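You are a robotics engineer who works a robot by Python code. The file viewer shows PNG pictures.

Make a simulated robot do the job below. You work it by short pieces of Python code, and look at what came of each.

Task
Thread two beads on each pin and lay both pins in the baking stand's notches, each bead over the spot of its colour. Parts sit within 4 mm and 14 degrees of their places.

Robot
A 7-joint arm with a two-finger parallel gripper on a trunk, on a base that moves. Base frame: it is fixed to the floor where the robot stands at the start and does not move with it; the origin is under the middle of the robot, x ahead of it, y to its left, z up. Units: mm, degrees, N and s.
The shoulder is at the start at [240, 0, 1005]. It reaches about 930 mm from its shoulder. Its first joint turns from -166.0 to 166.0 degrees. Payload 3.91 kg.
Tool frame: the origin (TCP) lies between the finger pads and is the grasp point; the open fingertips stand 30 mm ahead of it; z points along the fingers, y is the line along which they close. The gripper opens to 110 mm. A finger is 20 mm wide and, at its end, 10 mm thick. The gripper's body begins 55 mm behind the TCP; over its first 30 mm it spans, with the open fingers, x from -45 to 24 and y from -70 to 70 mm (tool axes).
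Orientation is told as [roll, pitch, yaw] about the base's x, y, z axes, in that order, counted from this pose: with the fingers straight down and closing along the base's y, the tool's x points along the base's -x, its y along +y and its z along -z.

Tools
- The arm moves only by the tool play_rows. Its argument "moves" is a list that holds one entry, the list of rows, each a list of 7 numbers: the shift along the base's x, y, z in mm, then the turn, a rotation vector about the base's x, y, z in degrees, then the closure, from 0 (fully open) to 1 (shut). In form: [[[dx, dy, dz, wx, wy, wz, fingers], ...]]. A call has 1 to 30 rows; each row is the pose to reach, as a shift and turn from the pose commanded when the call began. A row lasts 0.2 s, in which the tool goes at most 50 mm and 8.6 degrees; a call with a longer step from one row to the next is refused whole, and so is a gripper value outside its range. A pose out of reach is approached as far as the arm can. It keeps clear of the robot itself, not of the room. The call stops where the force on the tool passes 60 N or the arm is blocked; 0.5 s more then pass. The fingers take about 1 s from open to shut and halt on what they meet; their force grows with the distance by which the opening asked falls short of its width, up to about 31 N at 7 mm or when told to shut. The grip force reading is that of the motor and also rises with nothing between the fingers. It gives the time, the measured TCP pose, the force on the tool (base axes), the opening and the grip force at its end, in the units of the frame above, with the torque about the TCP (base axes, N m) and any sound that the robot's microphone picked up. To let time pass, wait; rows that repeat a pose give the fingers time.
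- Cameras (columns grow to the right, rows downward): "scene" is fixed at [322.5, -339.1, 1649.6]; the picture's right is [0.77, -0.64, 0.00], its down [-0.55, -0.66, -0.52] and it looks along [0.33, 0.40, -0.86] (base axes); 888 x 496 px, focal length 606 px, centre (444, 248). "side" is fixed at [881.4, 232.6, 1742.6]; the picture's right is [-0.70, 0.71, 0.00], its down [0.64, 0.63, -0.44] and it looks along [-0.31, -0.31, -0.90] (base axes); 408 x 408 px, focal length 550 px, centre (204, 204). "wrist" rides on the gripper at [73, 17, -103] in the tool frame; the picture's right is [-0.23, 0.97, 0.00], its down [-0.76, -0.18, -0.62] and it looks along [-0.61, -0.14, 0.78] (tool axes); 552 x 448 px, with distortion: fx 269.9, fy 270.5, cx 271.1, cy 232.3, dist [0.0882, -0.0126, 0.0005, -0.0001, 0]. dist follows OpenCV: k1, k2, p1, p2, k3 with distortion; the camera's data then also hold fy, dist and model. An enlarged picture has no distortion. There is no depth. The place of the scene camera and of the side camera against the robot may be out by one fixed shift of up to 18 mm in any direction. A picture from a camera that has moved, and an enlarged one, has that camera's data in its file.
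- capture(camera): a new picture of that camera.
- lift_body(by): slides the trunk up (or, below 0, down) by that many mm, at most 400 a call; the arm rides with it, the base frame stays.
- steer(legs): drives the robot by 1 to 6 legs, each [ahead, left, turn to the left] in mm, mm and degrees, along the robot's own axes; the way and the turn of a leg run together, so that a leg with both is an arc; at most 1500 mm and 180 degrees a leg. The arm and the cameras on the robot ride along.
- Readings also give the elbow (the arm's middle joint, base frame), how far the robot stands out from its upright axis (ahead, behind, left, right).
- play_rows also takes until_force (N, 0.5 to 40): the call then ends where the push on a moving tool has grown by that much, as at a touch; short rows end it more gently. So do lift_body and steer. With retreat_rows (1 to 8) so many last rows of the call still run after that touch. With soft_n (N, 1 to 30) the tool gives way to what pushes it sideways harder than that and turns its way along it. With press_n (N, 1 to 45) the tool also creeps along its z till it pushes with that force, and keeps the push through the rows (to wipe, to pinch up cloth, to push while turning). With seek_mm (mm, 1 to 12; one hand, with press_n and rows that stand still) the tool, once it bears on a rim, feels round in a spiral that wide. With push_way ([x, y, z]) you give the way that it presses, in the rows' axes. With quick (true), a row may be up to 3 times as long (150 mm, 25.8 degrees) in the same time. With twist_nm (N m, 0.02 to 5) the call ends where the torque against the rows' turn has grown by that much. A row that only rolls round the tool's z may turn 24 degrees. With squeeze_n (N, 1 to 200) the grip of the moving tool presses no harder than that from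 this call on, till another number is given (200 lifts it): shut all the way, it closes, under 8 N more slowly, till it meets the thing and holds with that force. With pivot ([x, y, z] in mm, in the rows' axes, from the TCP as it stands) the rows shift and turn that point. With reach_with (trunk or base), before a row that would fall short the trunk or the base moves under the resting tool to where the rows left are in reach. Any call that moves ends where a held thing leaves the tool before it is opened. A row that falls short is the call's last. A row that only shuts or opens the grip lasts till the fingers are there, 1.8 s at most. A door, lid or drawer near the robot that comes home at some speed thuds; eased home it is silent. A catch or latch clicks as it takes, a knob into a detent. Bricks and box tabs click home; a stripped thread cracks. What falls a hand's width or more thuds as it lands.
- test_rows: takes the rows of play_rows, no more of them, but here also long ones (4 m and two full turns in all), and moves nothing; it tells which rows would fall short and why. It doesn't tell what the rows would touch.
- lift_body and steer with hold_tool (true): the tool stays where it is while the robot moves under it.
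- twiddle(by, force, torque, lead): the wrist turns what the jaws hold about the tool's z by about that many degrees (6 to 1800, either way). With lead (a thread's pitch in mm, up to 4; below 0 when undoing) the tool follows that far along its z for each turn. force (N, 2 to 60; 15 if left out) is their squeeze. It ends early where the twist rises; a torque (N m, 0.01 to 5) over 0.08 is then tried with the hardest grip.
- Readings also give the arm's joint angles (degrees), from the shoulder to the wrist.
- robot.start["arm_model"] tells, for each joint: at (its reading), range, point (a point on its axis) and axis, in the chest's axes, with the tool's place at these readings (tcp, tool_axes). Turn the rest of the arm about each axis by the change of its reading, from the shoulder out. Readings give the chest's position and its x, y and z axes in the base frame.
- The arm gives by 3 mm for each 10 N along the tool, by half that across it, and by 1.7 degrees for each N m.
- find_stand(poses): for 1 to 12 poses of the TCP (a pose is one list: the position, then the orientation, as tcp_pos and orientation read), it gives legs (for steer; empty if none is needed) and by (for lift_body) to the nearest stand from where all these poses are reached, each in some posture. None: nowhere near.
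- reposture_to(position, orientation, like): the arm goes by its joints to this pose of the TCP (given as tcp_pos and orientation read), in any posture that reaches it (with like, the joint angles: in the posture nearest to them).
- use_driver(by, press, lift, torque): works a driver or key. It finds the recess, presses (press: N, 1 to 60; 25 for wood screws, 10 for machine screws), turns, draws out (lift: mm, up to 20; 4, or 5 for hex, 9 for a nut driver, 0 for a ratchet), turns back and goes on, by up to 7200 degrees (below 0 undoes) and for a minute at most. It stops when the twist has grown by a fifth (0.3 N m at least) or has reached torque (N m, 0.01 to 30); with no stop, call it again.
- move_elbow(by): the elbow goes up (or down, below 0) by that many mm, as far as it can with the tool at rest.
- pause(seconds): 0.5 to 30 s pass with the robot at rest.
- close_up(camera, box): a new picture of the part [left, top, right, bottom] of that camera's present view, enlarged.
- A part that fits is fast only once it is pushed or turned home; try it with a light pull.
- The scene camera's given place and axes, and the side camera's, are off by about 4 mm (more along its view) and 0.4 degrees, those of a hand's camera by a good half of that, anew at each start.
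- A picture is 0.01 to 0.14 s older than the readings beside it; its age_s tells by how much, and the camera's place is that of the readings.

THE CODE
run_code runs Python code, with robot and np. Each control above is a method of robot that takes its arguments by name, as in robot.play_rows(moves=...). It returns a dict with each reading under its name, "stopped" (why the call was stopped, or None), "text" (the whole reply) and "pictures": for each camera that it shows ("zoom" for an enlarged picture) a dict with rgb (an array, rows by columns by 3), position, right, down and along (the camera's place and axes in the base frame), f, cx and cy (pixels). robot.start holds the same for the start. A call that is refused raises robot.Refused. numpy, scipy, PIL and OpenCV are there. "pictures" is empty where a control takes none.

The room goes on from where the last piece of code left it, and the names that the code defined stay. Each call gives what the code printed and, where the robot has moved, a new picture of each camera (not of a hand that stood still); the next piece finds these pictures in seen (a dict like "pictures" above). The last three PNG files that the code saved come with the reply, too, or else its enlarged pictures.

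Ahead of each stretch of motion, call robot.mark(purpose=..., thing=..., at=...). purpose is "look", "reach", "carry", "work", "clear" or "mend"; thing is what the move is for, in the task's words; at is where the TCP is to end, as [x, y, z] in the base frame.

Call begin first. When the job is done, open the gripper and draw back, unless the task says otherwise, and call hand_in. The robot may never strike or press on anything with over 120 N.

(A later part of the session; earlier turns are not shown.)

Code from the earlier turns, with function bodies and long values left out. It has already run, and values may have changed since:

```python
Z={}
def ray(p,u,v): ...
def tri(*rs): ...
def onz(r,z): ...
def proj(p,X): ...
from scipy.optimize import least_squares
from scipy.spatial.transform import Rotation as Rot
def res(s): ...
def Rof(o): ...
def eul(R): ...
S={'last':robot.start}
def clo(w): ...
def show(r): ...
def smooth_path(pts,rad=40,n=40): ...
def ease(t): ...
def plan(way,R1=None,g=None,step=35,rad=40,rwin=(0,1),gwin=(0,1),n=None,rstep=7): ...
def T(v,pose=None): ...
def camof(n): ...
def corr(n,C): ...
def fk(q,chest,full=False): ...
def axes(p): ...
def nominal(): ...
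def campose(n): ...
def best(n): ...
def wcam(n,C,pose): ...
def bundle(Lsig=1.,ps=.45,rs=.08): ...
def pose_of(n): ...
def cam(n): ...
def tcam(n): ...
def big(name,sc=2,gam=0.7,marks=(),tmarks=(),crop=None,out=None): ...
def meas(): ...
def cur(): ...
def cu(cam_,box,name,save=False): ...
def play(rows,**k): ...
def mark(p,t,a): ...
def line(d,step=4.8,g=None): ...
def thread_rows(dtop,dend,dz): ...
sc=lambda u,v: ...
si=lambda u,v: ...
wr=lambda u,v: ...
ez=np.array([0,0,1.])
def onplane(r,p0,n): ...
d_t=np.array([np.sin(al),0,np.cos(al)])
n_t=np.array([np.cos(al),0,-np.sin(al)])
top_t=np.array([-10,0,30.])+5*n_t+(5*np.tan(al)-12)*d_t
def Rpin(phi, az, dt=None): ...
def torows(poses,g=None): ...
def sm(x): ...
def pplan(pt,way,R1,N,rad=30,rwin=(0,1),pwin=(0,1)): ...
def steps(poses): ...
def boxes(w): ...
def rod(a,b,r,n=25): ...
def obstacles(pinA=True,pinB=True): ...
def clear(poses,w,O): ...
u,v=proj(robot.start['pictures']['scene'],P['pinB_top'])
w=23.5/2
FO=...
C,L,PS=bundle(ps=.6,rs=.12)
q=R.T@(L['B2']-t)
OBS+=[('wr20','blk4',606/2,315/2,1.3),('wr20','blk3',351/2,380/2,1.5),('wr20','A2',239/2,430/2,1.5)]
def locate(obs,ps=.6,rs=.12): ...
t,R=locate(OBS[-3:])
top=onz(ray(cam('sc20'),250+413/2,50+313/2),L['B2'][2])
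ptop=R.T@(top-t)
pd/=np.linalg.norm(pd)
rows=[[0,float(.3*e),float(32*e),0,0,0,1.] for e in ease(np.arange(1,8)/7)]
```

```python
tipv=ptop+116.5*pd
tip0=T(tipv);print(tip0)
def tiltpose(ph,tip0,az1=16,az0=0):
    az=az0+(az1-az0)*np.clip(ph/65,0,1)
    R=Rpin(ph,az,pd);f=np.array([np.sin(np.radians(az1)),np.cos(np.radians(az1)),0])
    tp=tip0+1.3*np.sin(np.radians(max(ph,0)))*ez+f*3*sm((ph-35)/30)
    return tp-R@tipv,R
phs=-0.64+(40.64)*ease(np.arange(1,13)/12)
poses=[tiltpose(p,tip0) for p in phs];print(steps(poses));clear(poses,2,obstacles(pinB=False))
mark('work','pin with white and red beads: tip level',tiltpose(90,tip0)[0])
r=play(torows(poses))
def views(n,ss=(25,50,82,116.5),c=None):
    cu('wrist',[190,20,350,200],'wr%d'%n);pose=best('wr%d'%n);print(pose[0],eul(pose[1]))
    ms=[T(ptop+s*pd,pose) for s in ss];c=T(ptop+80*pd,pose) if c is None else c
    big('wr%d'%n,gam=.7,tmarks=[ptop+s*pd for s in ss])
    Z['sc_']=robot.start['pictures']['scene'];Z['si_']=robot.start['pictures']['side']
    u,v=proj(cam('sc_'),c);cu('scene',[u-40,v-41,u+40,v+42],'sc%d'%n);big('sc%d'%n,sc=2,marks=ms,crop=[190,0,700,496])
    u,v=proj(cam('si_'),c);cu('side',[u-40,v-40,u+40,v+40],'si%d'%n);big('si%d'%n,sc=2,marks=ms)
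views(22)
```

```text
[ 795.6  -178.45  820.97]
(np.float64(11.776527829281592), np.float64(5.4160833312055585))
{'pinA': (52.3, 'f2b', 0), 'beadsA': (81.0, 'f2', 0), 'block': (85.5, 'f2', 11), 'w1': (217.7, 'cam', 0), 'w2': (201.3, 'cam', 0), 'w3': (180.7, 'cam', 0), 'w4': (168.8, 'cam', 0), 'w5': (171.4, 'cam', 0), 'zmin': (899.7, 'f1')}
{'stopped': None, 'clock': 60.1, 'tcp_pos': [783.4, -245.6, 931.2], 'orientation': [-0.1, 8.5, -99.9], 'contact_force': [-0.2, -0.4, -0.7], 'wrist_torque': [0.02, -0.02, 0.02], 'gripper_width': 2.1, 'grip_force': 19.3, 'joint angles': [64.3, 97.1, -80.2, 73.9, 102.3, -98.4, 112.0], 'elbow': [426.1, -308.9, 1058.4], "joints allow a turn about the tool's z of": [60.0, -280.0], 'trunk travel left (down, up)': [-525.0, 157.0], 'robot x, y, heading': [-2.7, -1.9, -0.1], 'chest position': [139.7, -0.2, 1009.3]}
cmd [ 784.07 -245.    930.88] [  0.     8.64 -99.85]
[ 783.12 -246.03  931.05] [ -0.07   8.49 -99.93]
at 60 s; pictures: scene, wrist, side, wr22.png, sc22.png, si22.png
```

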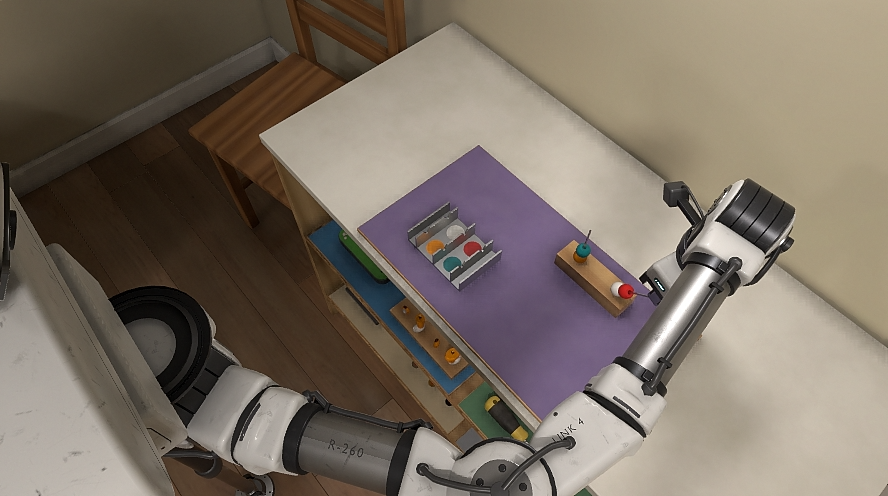

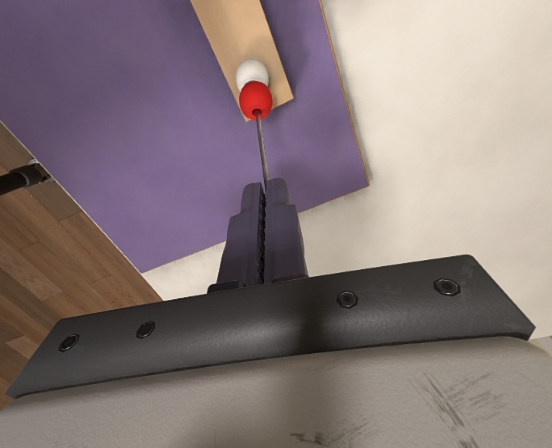

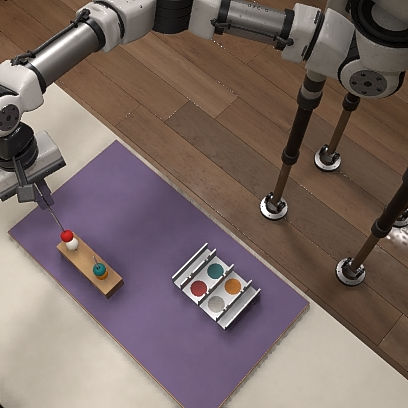

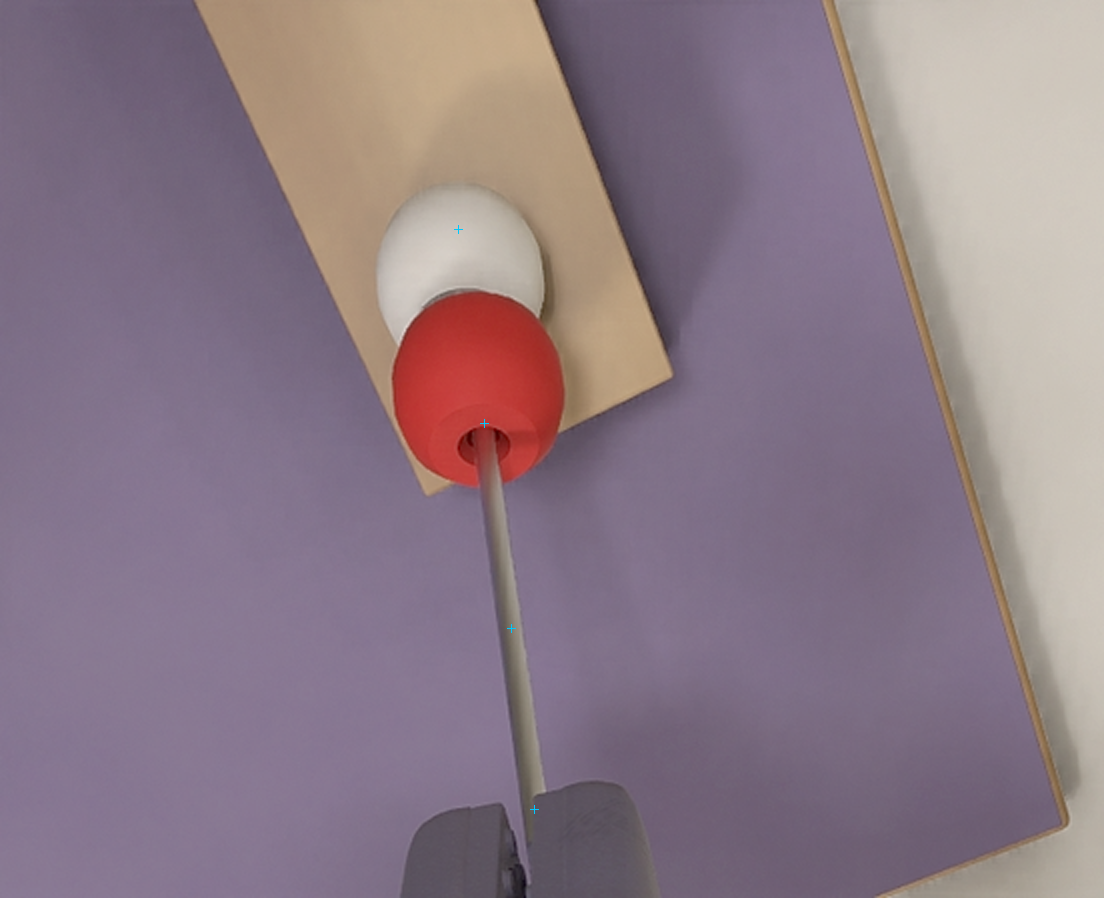

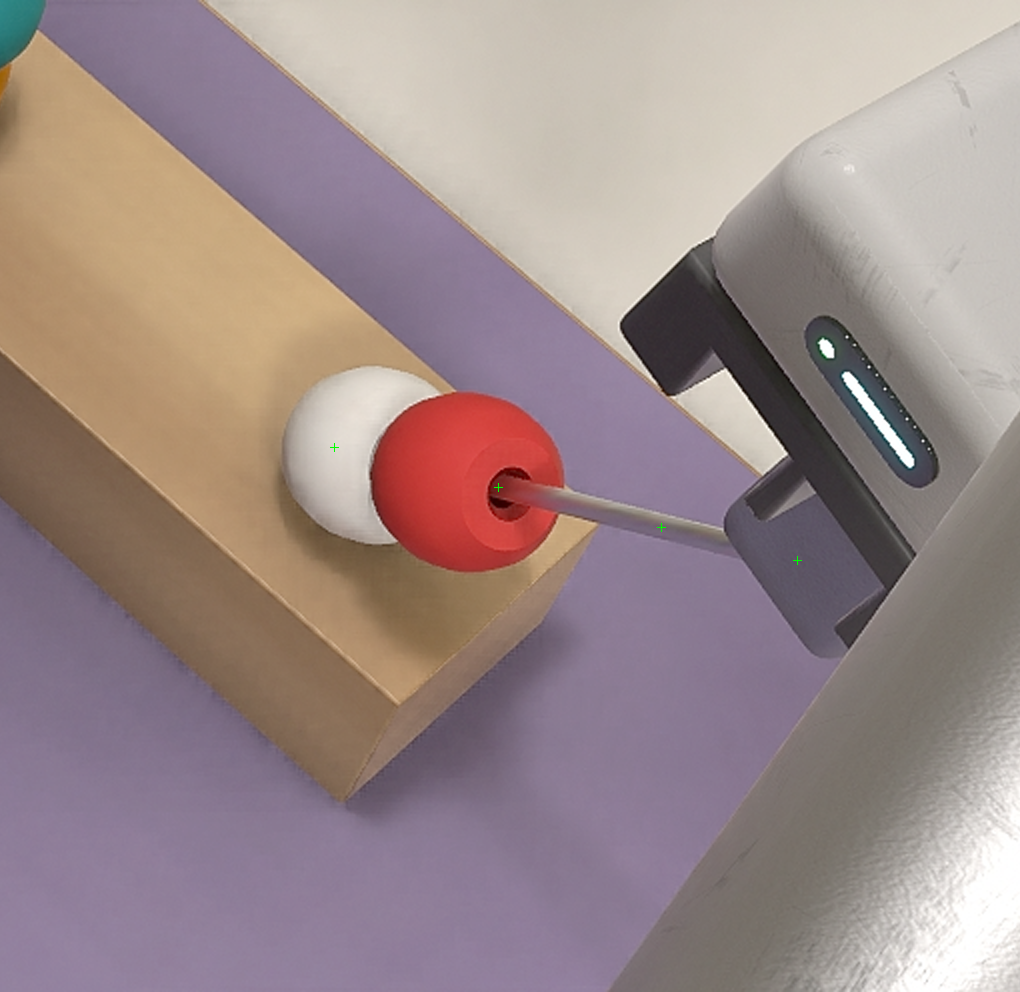

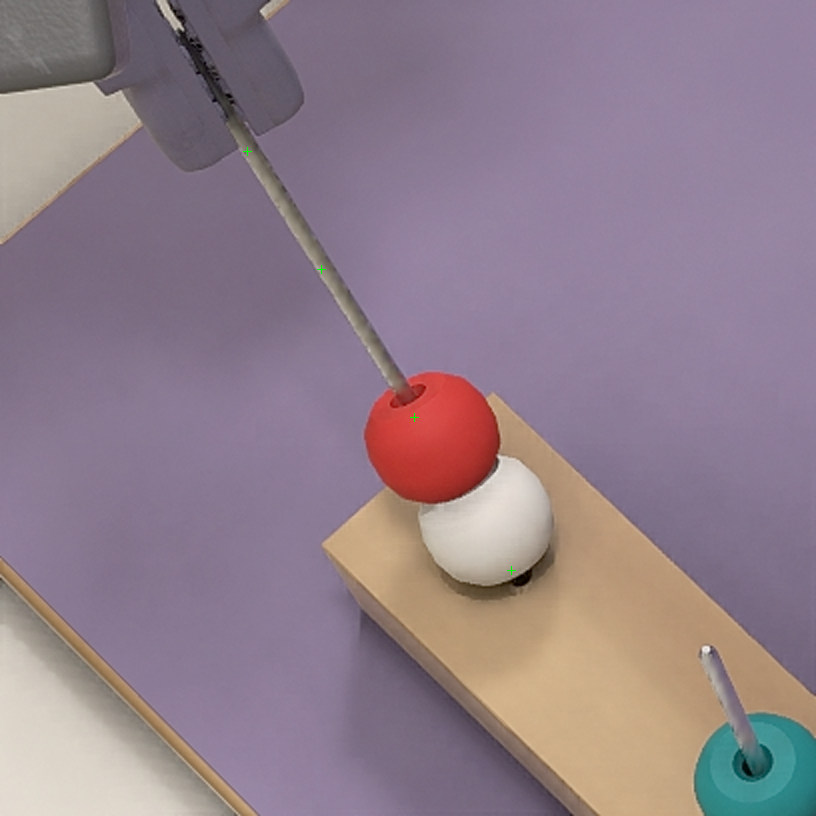

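```python
phs=40+26*ease(np.arange(1,10)/9)
poses=[tiltpose(p,tip0) for p in phs];print(steps(poses))
r=play(torows(poses))
views(23)
```

```text
(np.float64(9.776943573676483), np.float64(4.649553757291053))
{'stopped': None, 'clock': 62.3, 'tcp_pos': [766.6, -281.3, 890.8], 'orientation': [-0.1, 34.7, -106.2], 'contact_force': [0.5, -0.2, 0.5], 'wrist_torque': [-0.02, 0.01, 0.0], 'gripper_width': 1.8, 'grip_force': 19.3, 'joint angles': [71.6, 84.8, -74.0, 69.1, 113.1, -94.2, 106.9], 'elbow': [384.4, -326.7, 985.7], "joints allow a turn about the tool's z of": [70.0, -280.0], 'trunk travel left (down, up)': [-525.0, 157.0], 'robot x, y, heading': [-2.7, -1.9, -0.1], 'chest position': [140.4, -1.0, 1007.6]}
cmd [ 766.46 -280.07  890.48] [   0.     34.64 -106.  ]
[ 765.39 -281.49  890.02] [  -0.16   34.63 -106.23]
at 62 s; pictures: scene, wrist, side, wr23.png, sc23.png, si23.png
```

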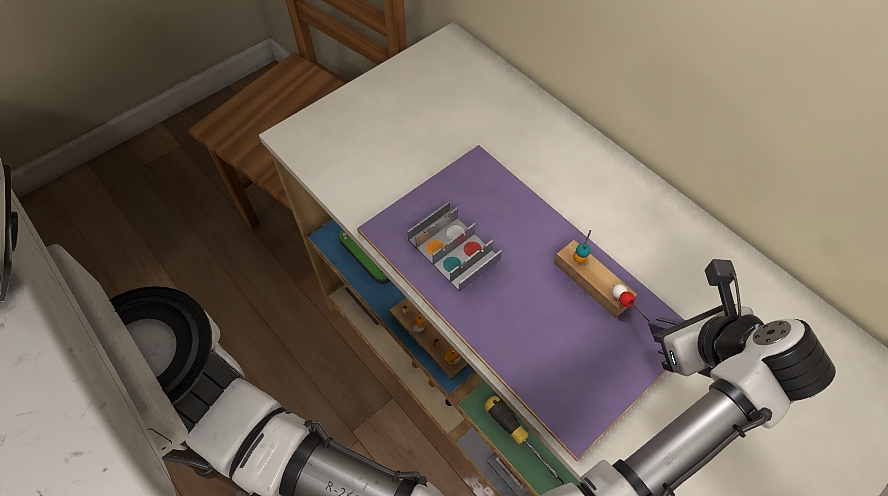

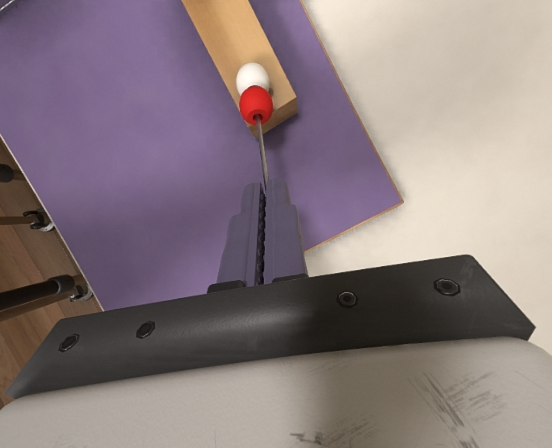

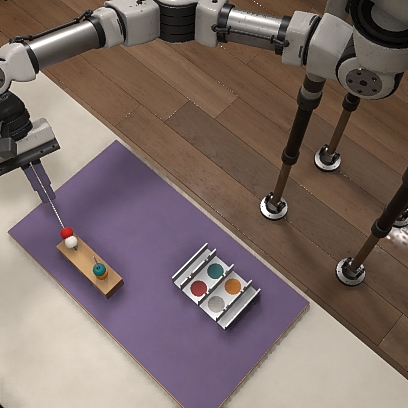

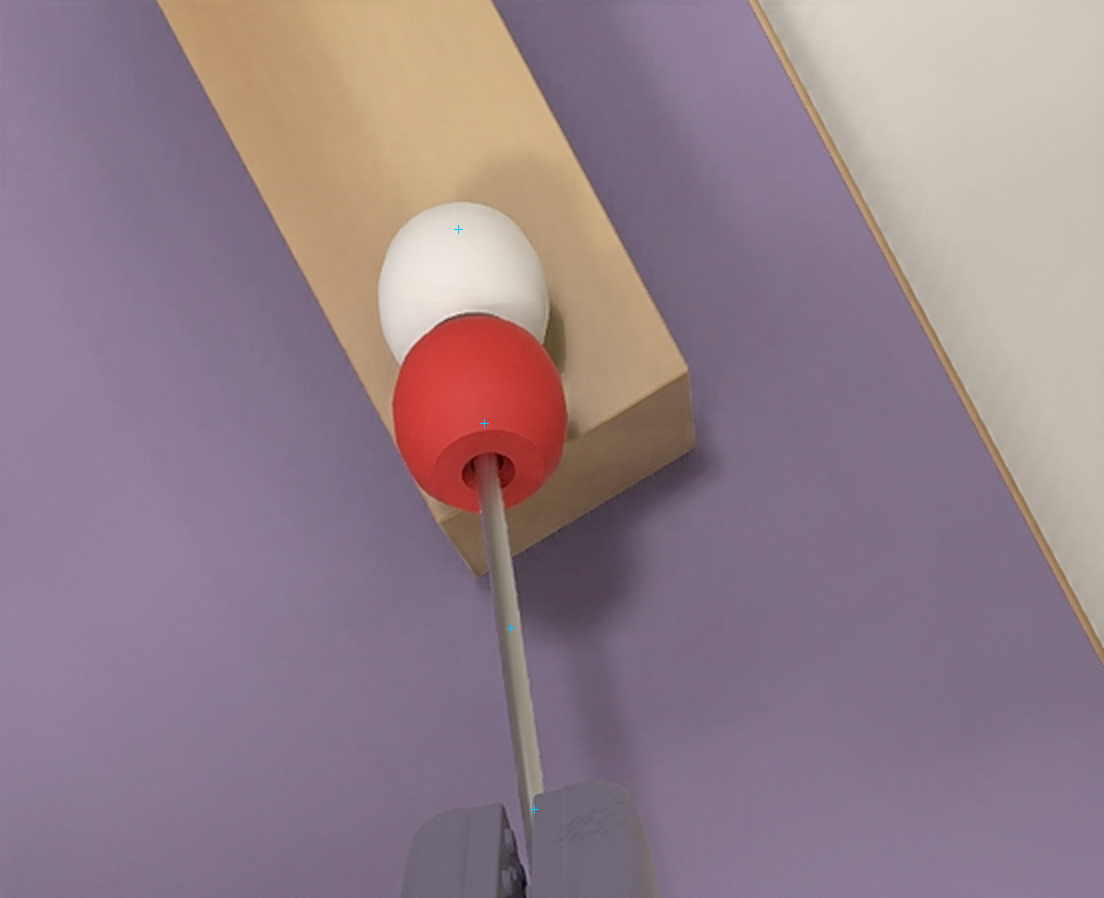

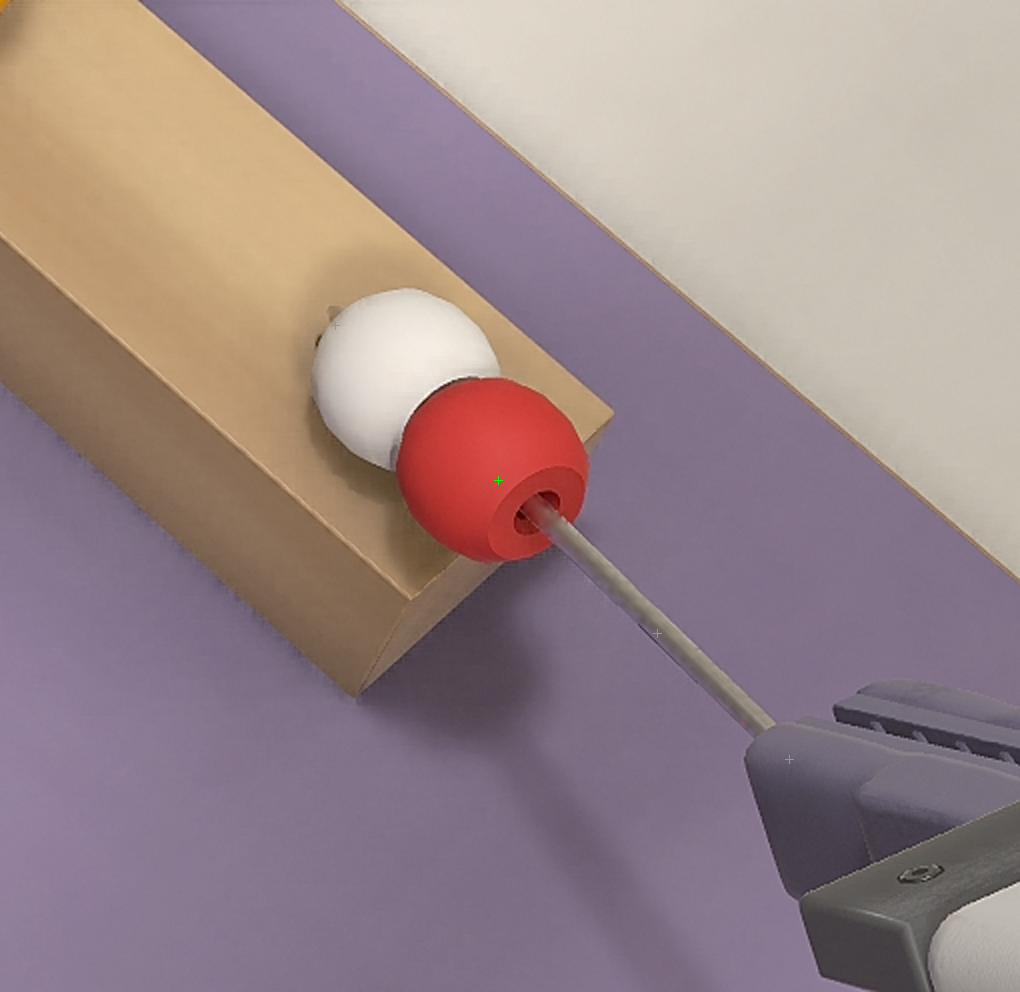

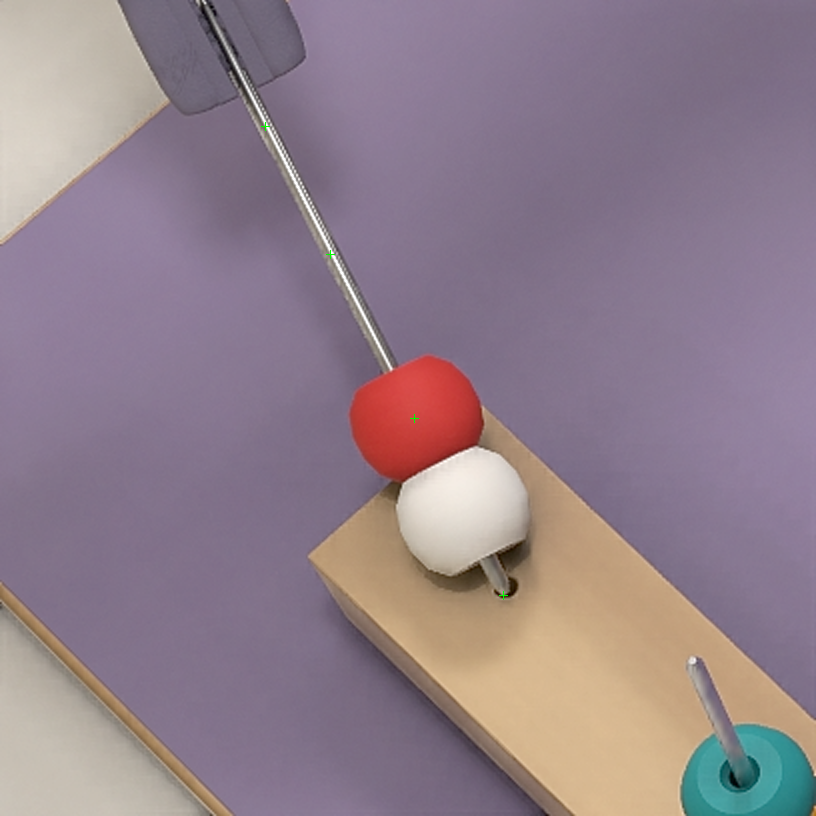

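```python
def t2(n,a,b): return tri(ray(cam('sc%d'%n),190+a[0]/2,a[1]/2),ray(cam('si%d'%n),b[0]/2,b[1]/2))
t,R=best('wr23')
for k,a,b in(('tip',(330,307),(504,593)),('white',(406,380),(464,511)),('red',(493,470),(417,420)),('blk4',(615,411),(309,556))):
    X,e=t2(23,a,b);q=R.T@(X-t)-ptop;print(k,X,e,'s',q@pd,'n',q@np.cross([0,1,0],pd),'y',q[1])
print(L['blk4'])
t,R=locate([('wr23','blk4',688/2,369/2,1.5),('wr23','blk3',438/2,522/2,1.5)])
for k,a,b in(('tip',(330,307),(504,593)),('white',(406,380),(464,511)),('red',(493,470),(417,420))):
    X,e=t2(23,a,b);q=R.T@(X-t)-ptop;print(k,'s',q@pd,'n',q@np.cross([0,1,0],pd),'y',q[1])
print(T(tipv))
```

```text
tip [ 795.32 -175.64  824.74] [0.31, 0.31] s 116.43385727201326 n 3.3288506268832014 y -0.531091256994187
white [ 791.2  -189.8   830.91] [0.06, 0.06] s 100.44429165934918 n 2.9694011259727446 y -0.5629089120996387
red [ 786.7  -206.14  836.8 ] [0.0, 0.0] s 82.57074357215168 n 1.4564335444809966 y -0.3632587733708306
blk4 [ 814.52 -207.63  820.11] [0.04, 0.04] s 95.09621494603843 n -11.166144913868864 y 26.817809053021954
[ 814.55 -207.77  819.83]
located [ 765.34 -281.08  890.24] [  -0.17   34.66 -106.23] cost 0.6
tip s 116.17057361455151 n 2.8973226056603685 y -0.33785586121397937
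white s 100.18082173302695 n 2.546610734675681 y -0.37336275354028353
red s 82.30640385478527 n 1.0434136320323382 y -0.17782173354866387
[ 796.43 -175.56  822.16]
at 62 s; pictures: none, as the robot has not moved
```

```python
pn=np.cross([0,1,0],pd)
piv=ptop+100.2*pd+2*pn;c0=T(piv)
phs=66+25.5*ease(np.arange(1,10)/9)
poses=[]
for p in phs:
    R=Rpin(p,16,pd);poses.append((c0+ez*(0.5*sm((p-66)/12)+4*np.clip((p-81)/10.5,0,1))-R@piv,R))
print(steps(poses));clear(poses,2,obstacles(pinB=False))
print(robot.test_rows(moves=[torows(poses)])['text'])
r=play(torows(poses))
views(24,c=T(ptop+68*pd))
```

```text
(np.float64(8.633404373753605), np.float64(4.428028530506728))
{'pinA': (145.6, 'f2', 0), 'beadsA': (138.6, 'f2', 0), 'block': (60.7, 'f2', 8), 'w1': (366.9, 'f2', 0), 'w2': (345.9, 'f2', 0), 'w3': (304.7, 'f2', 0), 'w4': (263.6, 'f2', 0), 'w5': (245.4, 'f2', 0), 'zmin': (824.8, 'f1')}
every row is in reach
{'stopped': None, 'clock': 64.2, 'tcp_pos': [762.9, -296.5, 848.4], 'orientation': [-0.2, 59.8, -106.3], 'contact_force': [0.9, 0.8, 0.5], 'wrist_torque': [-0.02, -0.01, 0.0], 'gripper_width': 1.8, 'grip_force': 19.3, 'joint angles': [70.7, 72.7, -67.0, 56.7, 123.2, -97.2, 95.7], 'elbow': [388.0, -318.7, 914.4], "joints allow a turn about the tool's z of": [80.0, -270.0], 'trunk travel left (down, up)': [-525.0, 157.0], 'robot x, y, heading': [-2.7, -1.9, -0.1], 'chest position': [140.4, -0.9, 1007.8]}
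cmd [ 761.9  -295.98  848.41] [   0.     60.14 -106.  ]
[ 761.46 -297.08  848.72] [  -0.11   59.82 -106.23]
at 66 s; pictures: scene, wrist, side, wr24.png, sc24.png, si24.png
```

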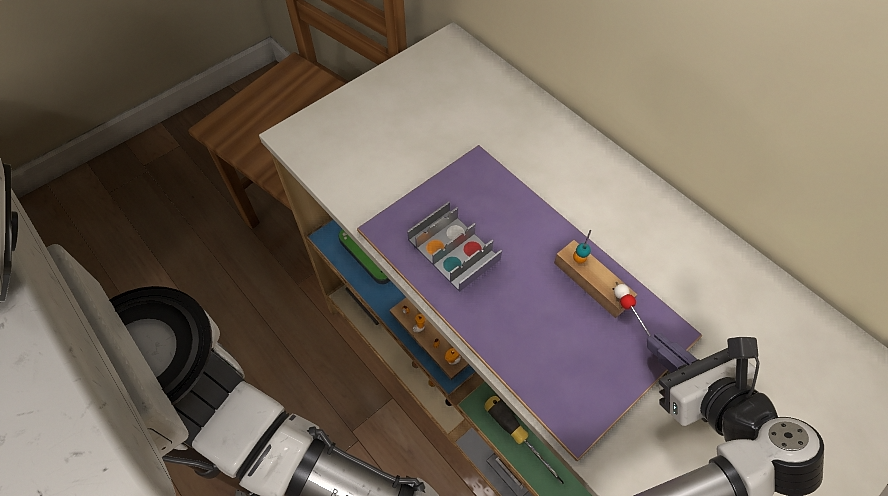

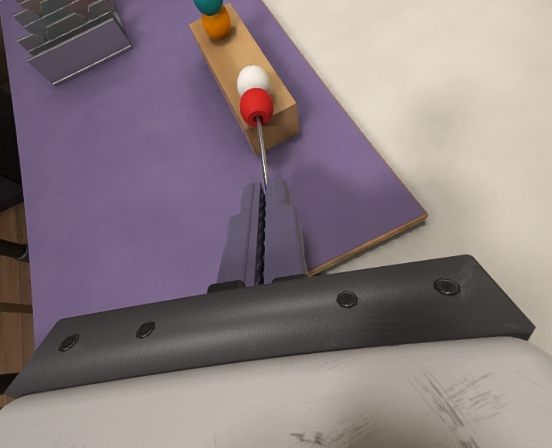

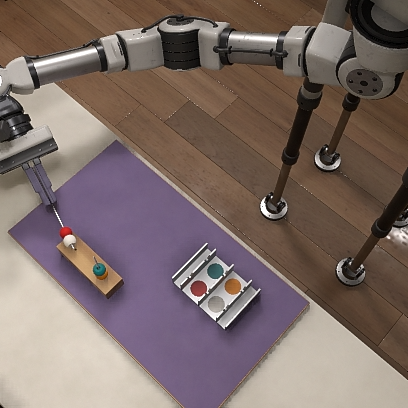

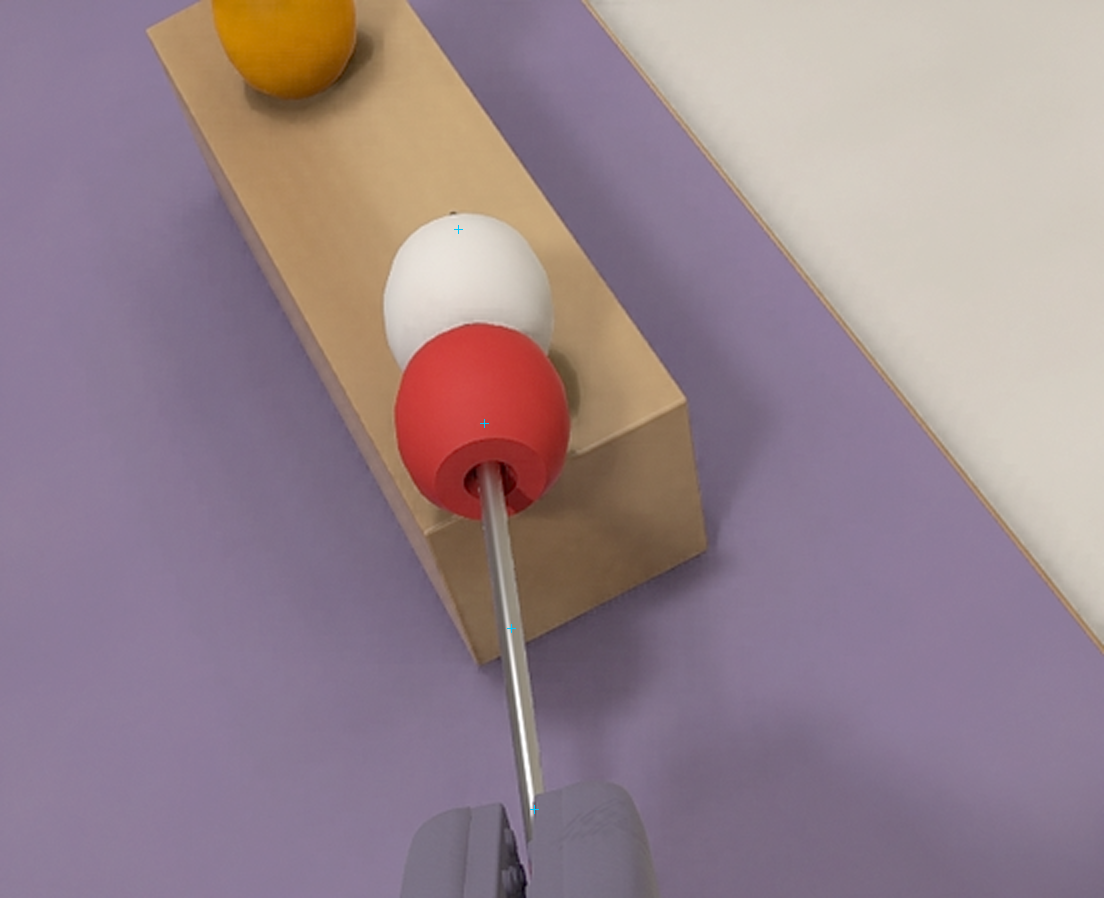

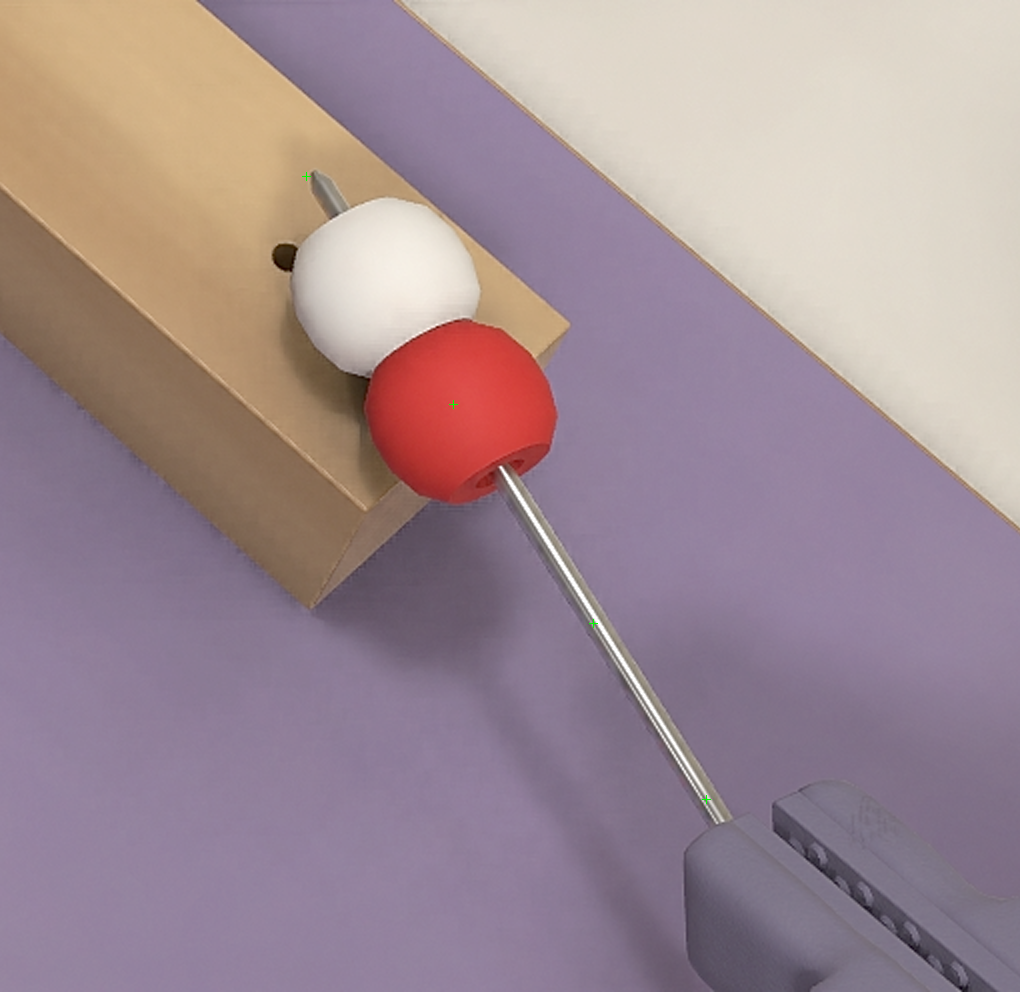

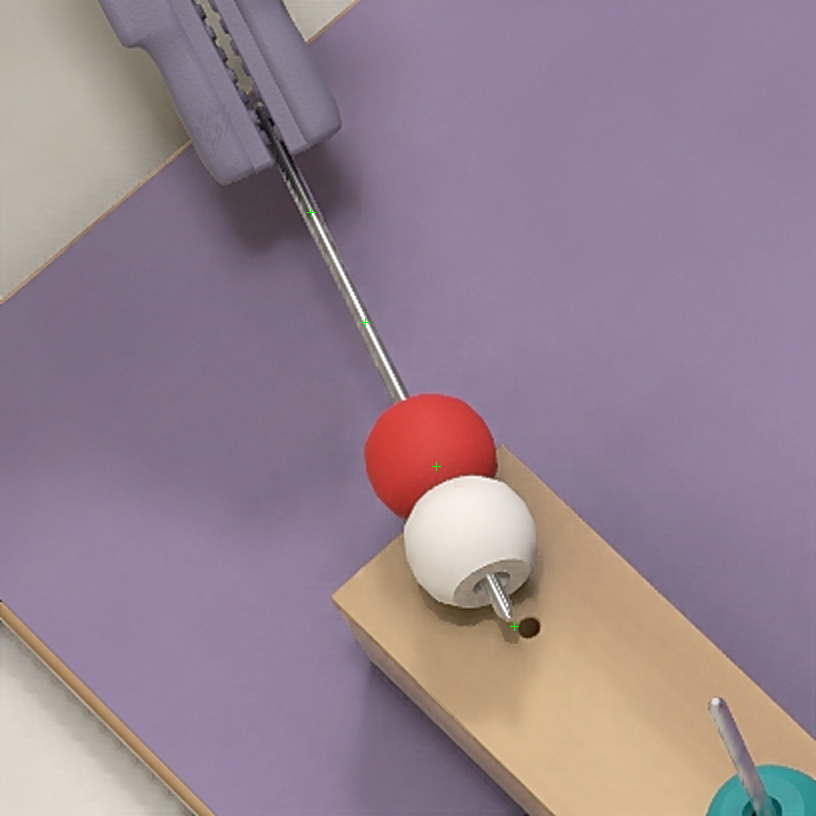

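```python
w=.95
FO+=[('sc24',(1,w),190+772/2,804/2,1.5),('sc24',(1,-w),190+747/2,813/2,2),('si24',(1,w),274/2,164/2,2),('si24',(1,-w),297/2,156/2,2),('sc23',(1,w),190+833/2,708/2,1.5)]
OBS+=[('wr23','blk4',688/2,369/2,1.5),('wr23','blk3',438/2,522/2,1.5),('wr24','blk4',687/2,400/2,1.5),('wr24','blk3',424/2,533/2,1.5),('wr24','blk2',147/2,32/2,1.5)]
C,L,PS=bundle(ps=.6,rs=.12)
t,R=pose_of('wr24')
for k,a,b in(('tip',(315,172),(512,618)),('white',(386,288),(471,541)),('red',(461,412),(431,458)),('hole',(286,256),(529,627))):
    X,e=t2(24,a,b);q=R.T@(X-t)-ptop;print(k,X,e,'s',q@pd,'n',q@pn,'y',q[1])
q=R.T@(onplane(ray(cam('sc24'),190+720/2,820/2),t,R[:,1])-t)-ptop;print(q@pd,q@pn)
for k in sorted(L):
    if k[0] in 'nsw': print(k,L[k])
```

```text
cost 35.4939793373767 428 max 1.9480068146043734
{'sh': array([ 3.95, -1.62, -5.17]), 'sc': array([-1.61, -0.85, -1.09, -0.  ,  0.05,  0.04]), 'si': array([ 1.97,  0.71,  0.62,  0.18, -0.03, -0.06]), 'wr': array([ 3.51,  2.33, -1.49, -0.11,  0.27,  0.05]), 'L': np.float64(29.583901348603625), 'hw': np.float64(9.707198880449594), 'dw': np.float64(0.8071384712571676)}
[ 518.9  418.2 1041.8] [ 518.46  418.79 1042.22] [-0.06  0.09 -0.11]
[ 662.5 -185.6  823.1] [ 663.09 -185.25  824.17] [ 0.16 -0.16  0.08]
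[ 672.9 -281.4  823.4] [ 671.73 -281.62  822.84] [ 0.18 -0.22  0.04]
[ 707.4 -224.2  823. ] [ 706.78 -224.73  823.19] [ 0.03 -0.11  0.09]
[ 762.9 -296.5  848.4] [ 761.25 -297.49  848.31] [  -0.12   59.83 -106.29]
[ 766.6 -281.3  890.8] [ 765.37 -281.04  890.38] [  -0.18   34.66 -106.23]
[779.  117.7 886.1] [779.01 118.   886.07] [ 0.07 -0.2   0.08]
[780.9 117.1 824.4] [780.64 116.42 823.55] [ 0.13 -0.13  0.07]
[ 789.6 -107.4  955.1] [ 787.56 -107.41  954.91] [-0.18  0.09  0.09]
[ 791.6 -106.1  956.8] [ 790.79 -106.31  956.69] [-0.2   0.12  0.09]
[ 792.5 -177.7  959.8] [ 791.78 -177.82  959.64] [-0.01 -0.11  0.08]
[ 793.3 -159.6  917. ] [ 792.78 -159.22  917.18] [  0.36 -32.11 -90.33]
[ 793.5 -178.3  871. ] [ 793.19 -177.91  870.84] [-0.   -0.07  0.09]
[ 795.  -159.   916.3] [ 794.36 -159.69  916.66] [  0.38 -32.07 -90.38]
tip [ 796.61 -175.25  835.33] [0.17, 0.17] s 116.34496355659479 n 2.5781707780846568 y -0.11277036646987583
white [ 792.17 -191.84  833.9 ] [0.03, 0.03] s 99.14033870700177 n 1.5058579802619585 y 0.25068153537302945
red [ 786.94 -209.27  833.04] [0.12, 0.12] s 80.93383673049436 n 1.0202628763455817 y 0.09539488566554745
hole [ 793.82 -178.27  820.28] [0.25, 0.25] s 112.34856652367971 n -12.395552975513251 y -1.9297993914524298
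22.540781699860258 0.6256491569543482
n2far [683.64  86.03 815.23]
n2near [639.48  84.76 814.91]
n3far [684.93  43.69 814.57]
n3near [640.74  42.44 814.65]
n4far [686.04   1.71 814.63]
n4near [641.96   0.47 814.6 ]
s_or [640.19  63.7  794.27]
s_red [685.42  22.82 793.88]
s_teal [641.36  21.74 793.77]
s_wh [684.24  64.97 794.3 ]
w1a [616.5  104.32 818.04]
w1b [706.15 106.91 816.96]
w2a [617.16  84.11 824.36]
w2b [706.67  86.42 823.15]
w3a [618.11  42.08 824.37]
w3b [707.75  44.38 823.42]
w4a [619.18   0.02 824.52]
w4b [708.75   2.1  823.14]
w5a [619.61 -20.73 817.82]
w5b [709.33 -17.97 817.39]
white [ 671.29 -282.25  808.05]
at 66 s; pictures: none, as the robot has not moved
```

```python
a_=np.radians(32.45);pd=np.array([np.sin(a_),0,np.cos(a_)]);pn=np.cross([0,1,0],pd);ptop=ptop+0.1*pn+0.3*pd
AZ=-1.6;ang=np.radians(1.6);ex=np.array([np.cos(ang),np.sin(ang),0]);ey=np.array([-np.sin(ang),np.cos(ang),0])
sg=89.7;gt=ptop+sg*pd
n3=L['n3far'];hov=np.array([n3[0]+.6,n3[1]+.8,841])
poses=pplan(gt,[[775,-186,848],[694,-20,850],hov],Rpin(90.5,AZ,pd),18,rad=[25,50],rwin=(0,.9))
print(steps(poses));clear(poses,2,obstacles(pinB=False))
print(min(np.linalg.norm((T(ptop+s*pd,p)-L['A2'])[:2]) for p in poses for s in range(0,117,4)))
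rows=torows(poses);tx=robot.test_rows(moves=[rows])['text'];print(tx)
if 'every row' in tx:
    mark('carry','pin with white and red beads',poses[-1][0]+[0,32,-17])
    r=play(rows)
    views(25,ss=(25,50,sg,116),c=T(ptop+75*pd))
```

```text
(np.float64(21.260271351043983), np.float64(1.634922553671315))
{'pinA': (27.8, 'body', 14), 'beadsA': (24.1, 'body', 17), 'block': (32.1, 'body', 17), 'w1': (134.1, 'f2', 17), 'w2': (112.8, 'f2', 17), 'w3': (72.6, 'f2', 17), 'w4': (35.6, 'f1', 17), 'w5': (22.2, 'f2', 17), 'zmin': (826.2, 'f1')}
32.4820548486071
every row is in reach
{'stopped': None, 'clock': 70.0, 'tcp_pos': [688.0, -55.0, 857.9], 'orientation': [0.0, 57.8, -88.6], 'contact_force': [0.3, 0.3, -1.1], 'wrist_torque': [-0.01, -0.03, 0.02], 'gripper_width': 1.8, 'grip_force': 18.9, 'joint angles': [75.7, 64.6, -74.6, 101.9, 121.1, -86.1, 115.2], 'elbow': [355.2, -311.5, 865.1], "joints allow a turn about the tool's z of": [80.0, -290.0], 'trunk travel left (down, up)': [-525.0, 157.0], 'robot x, y, heading': [-2.7, -1.9, -0.1], 'chest position': [139.9, -0.8, 1009.6]}
cmd [688.33 -55.89 858.42] [ -0.    58.05 -88.4 ]
[686.48 -56.34 857.95] [  0.04  57.82 -88.59]
at 70 s; pictures: scene, wrist, side, wr25.png, sc25.png, si25.png
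```

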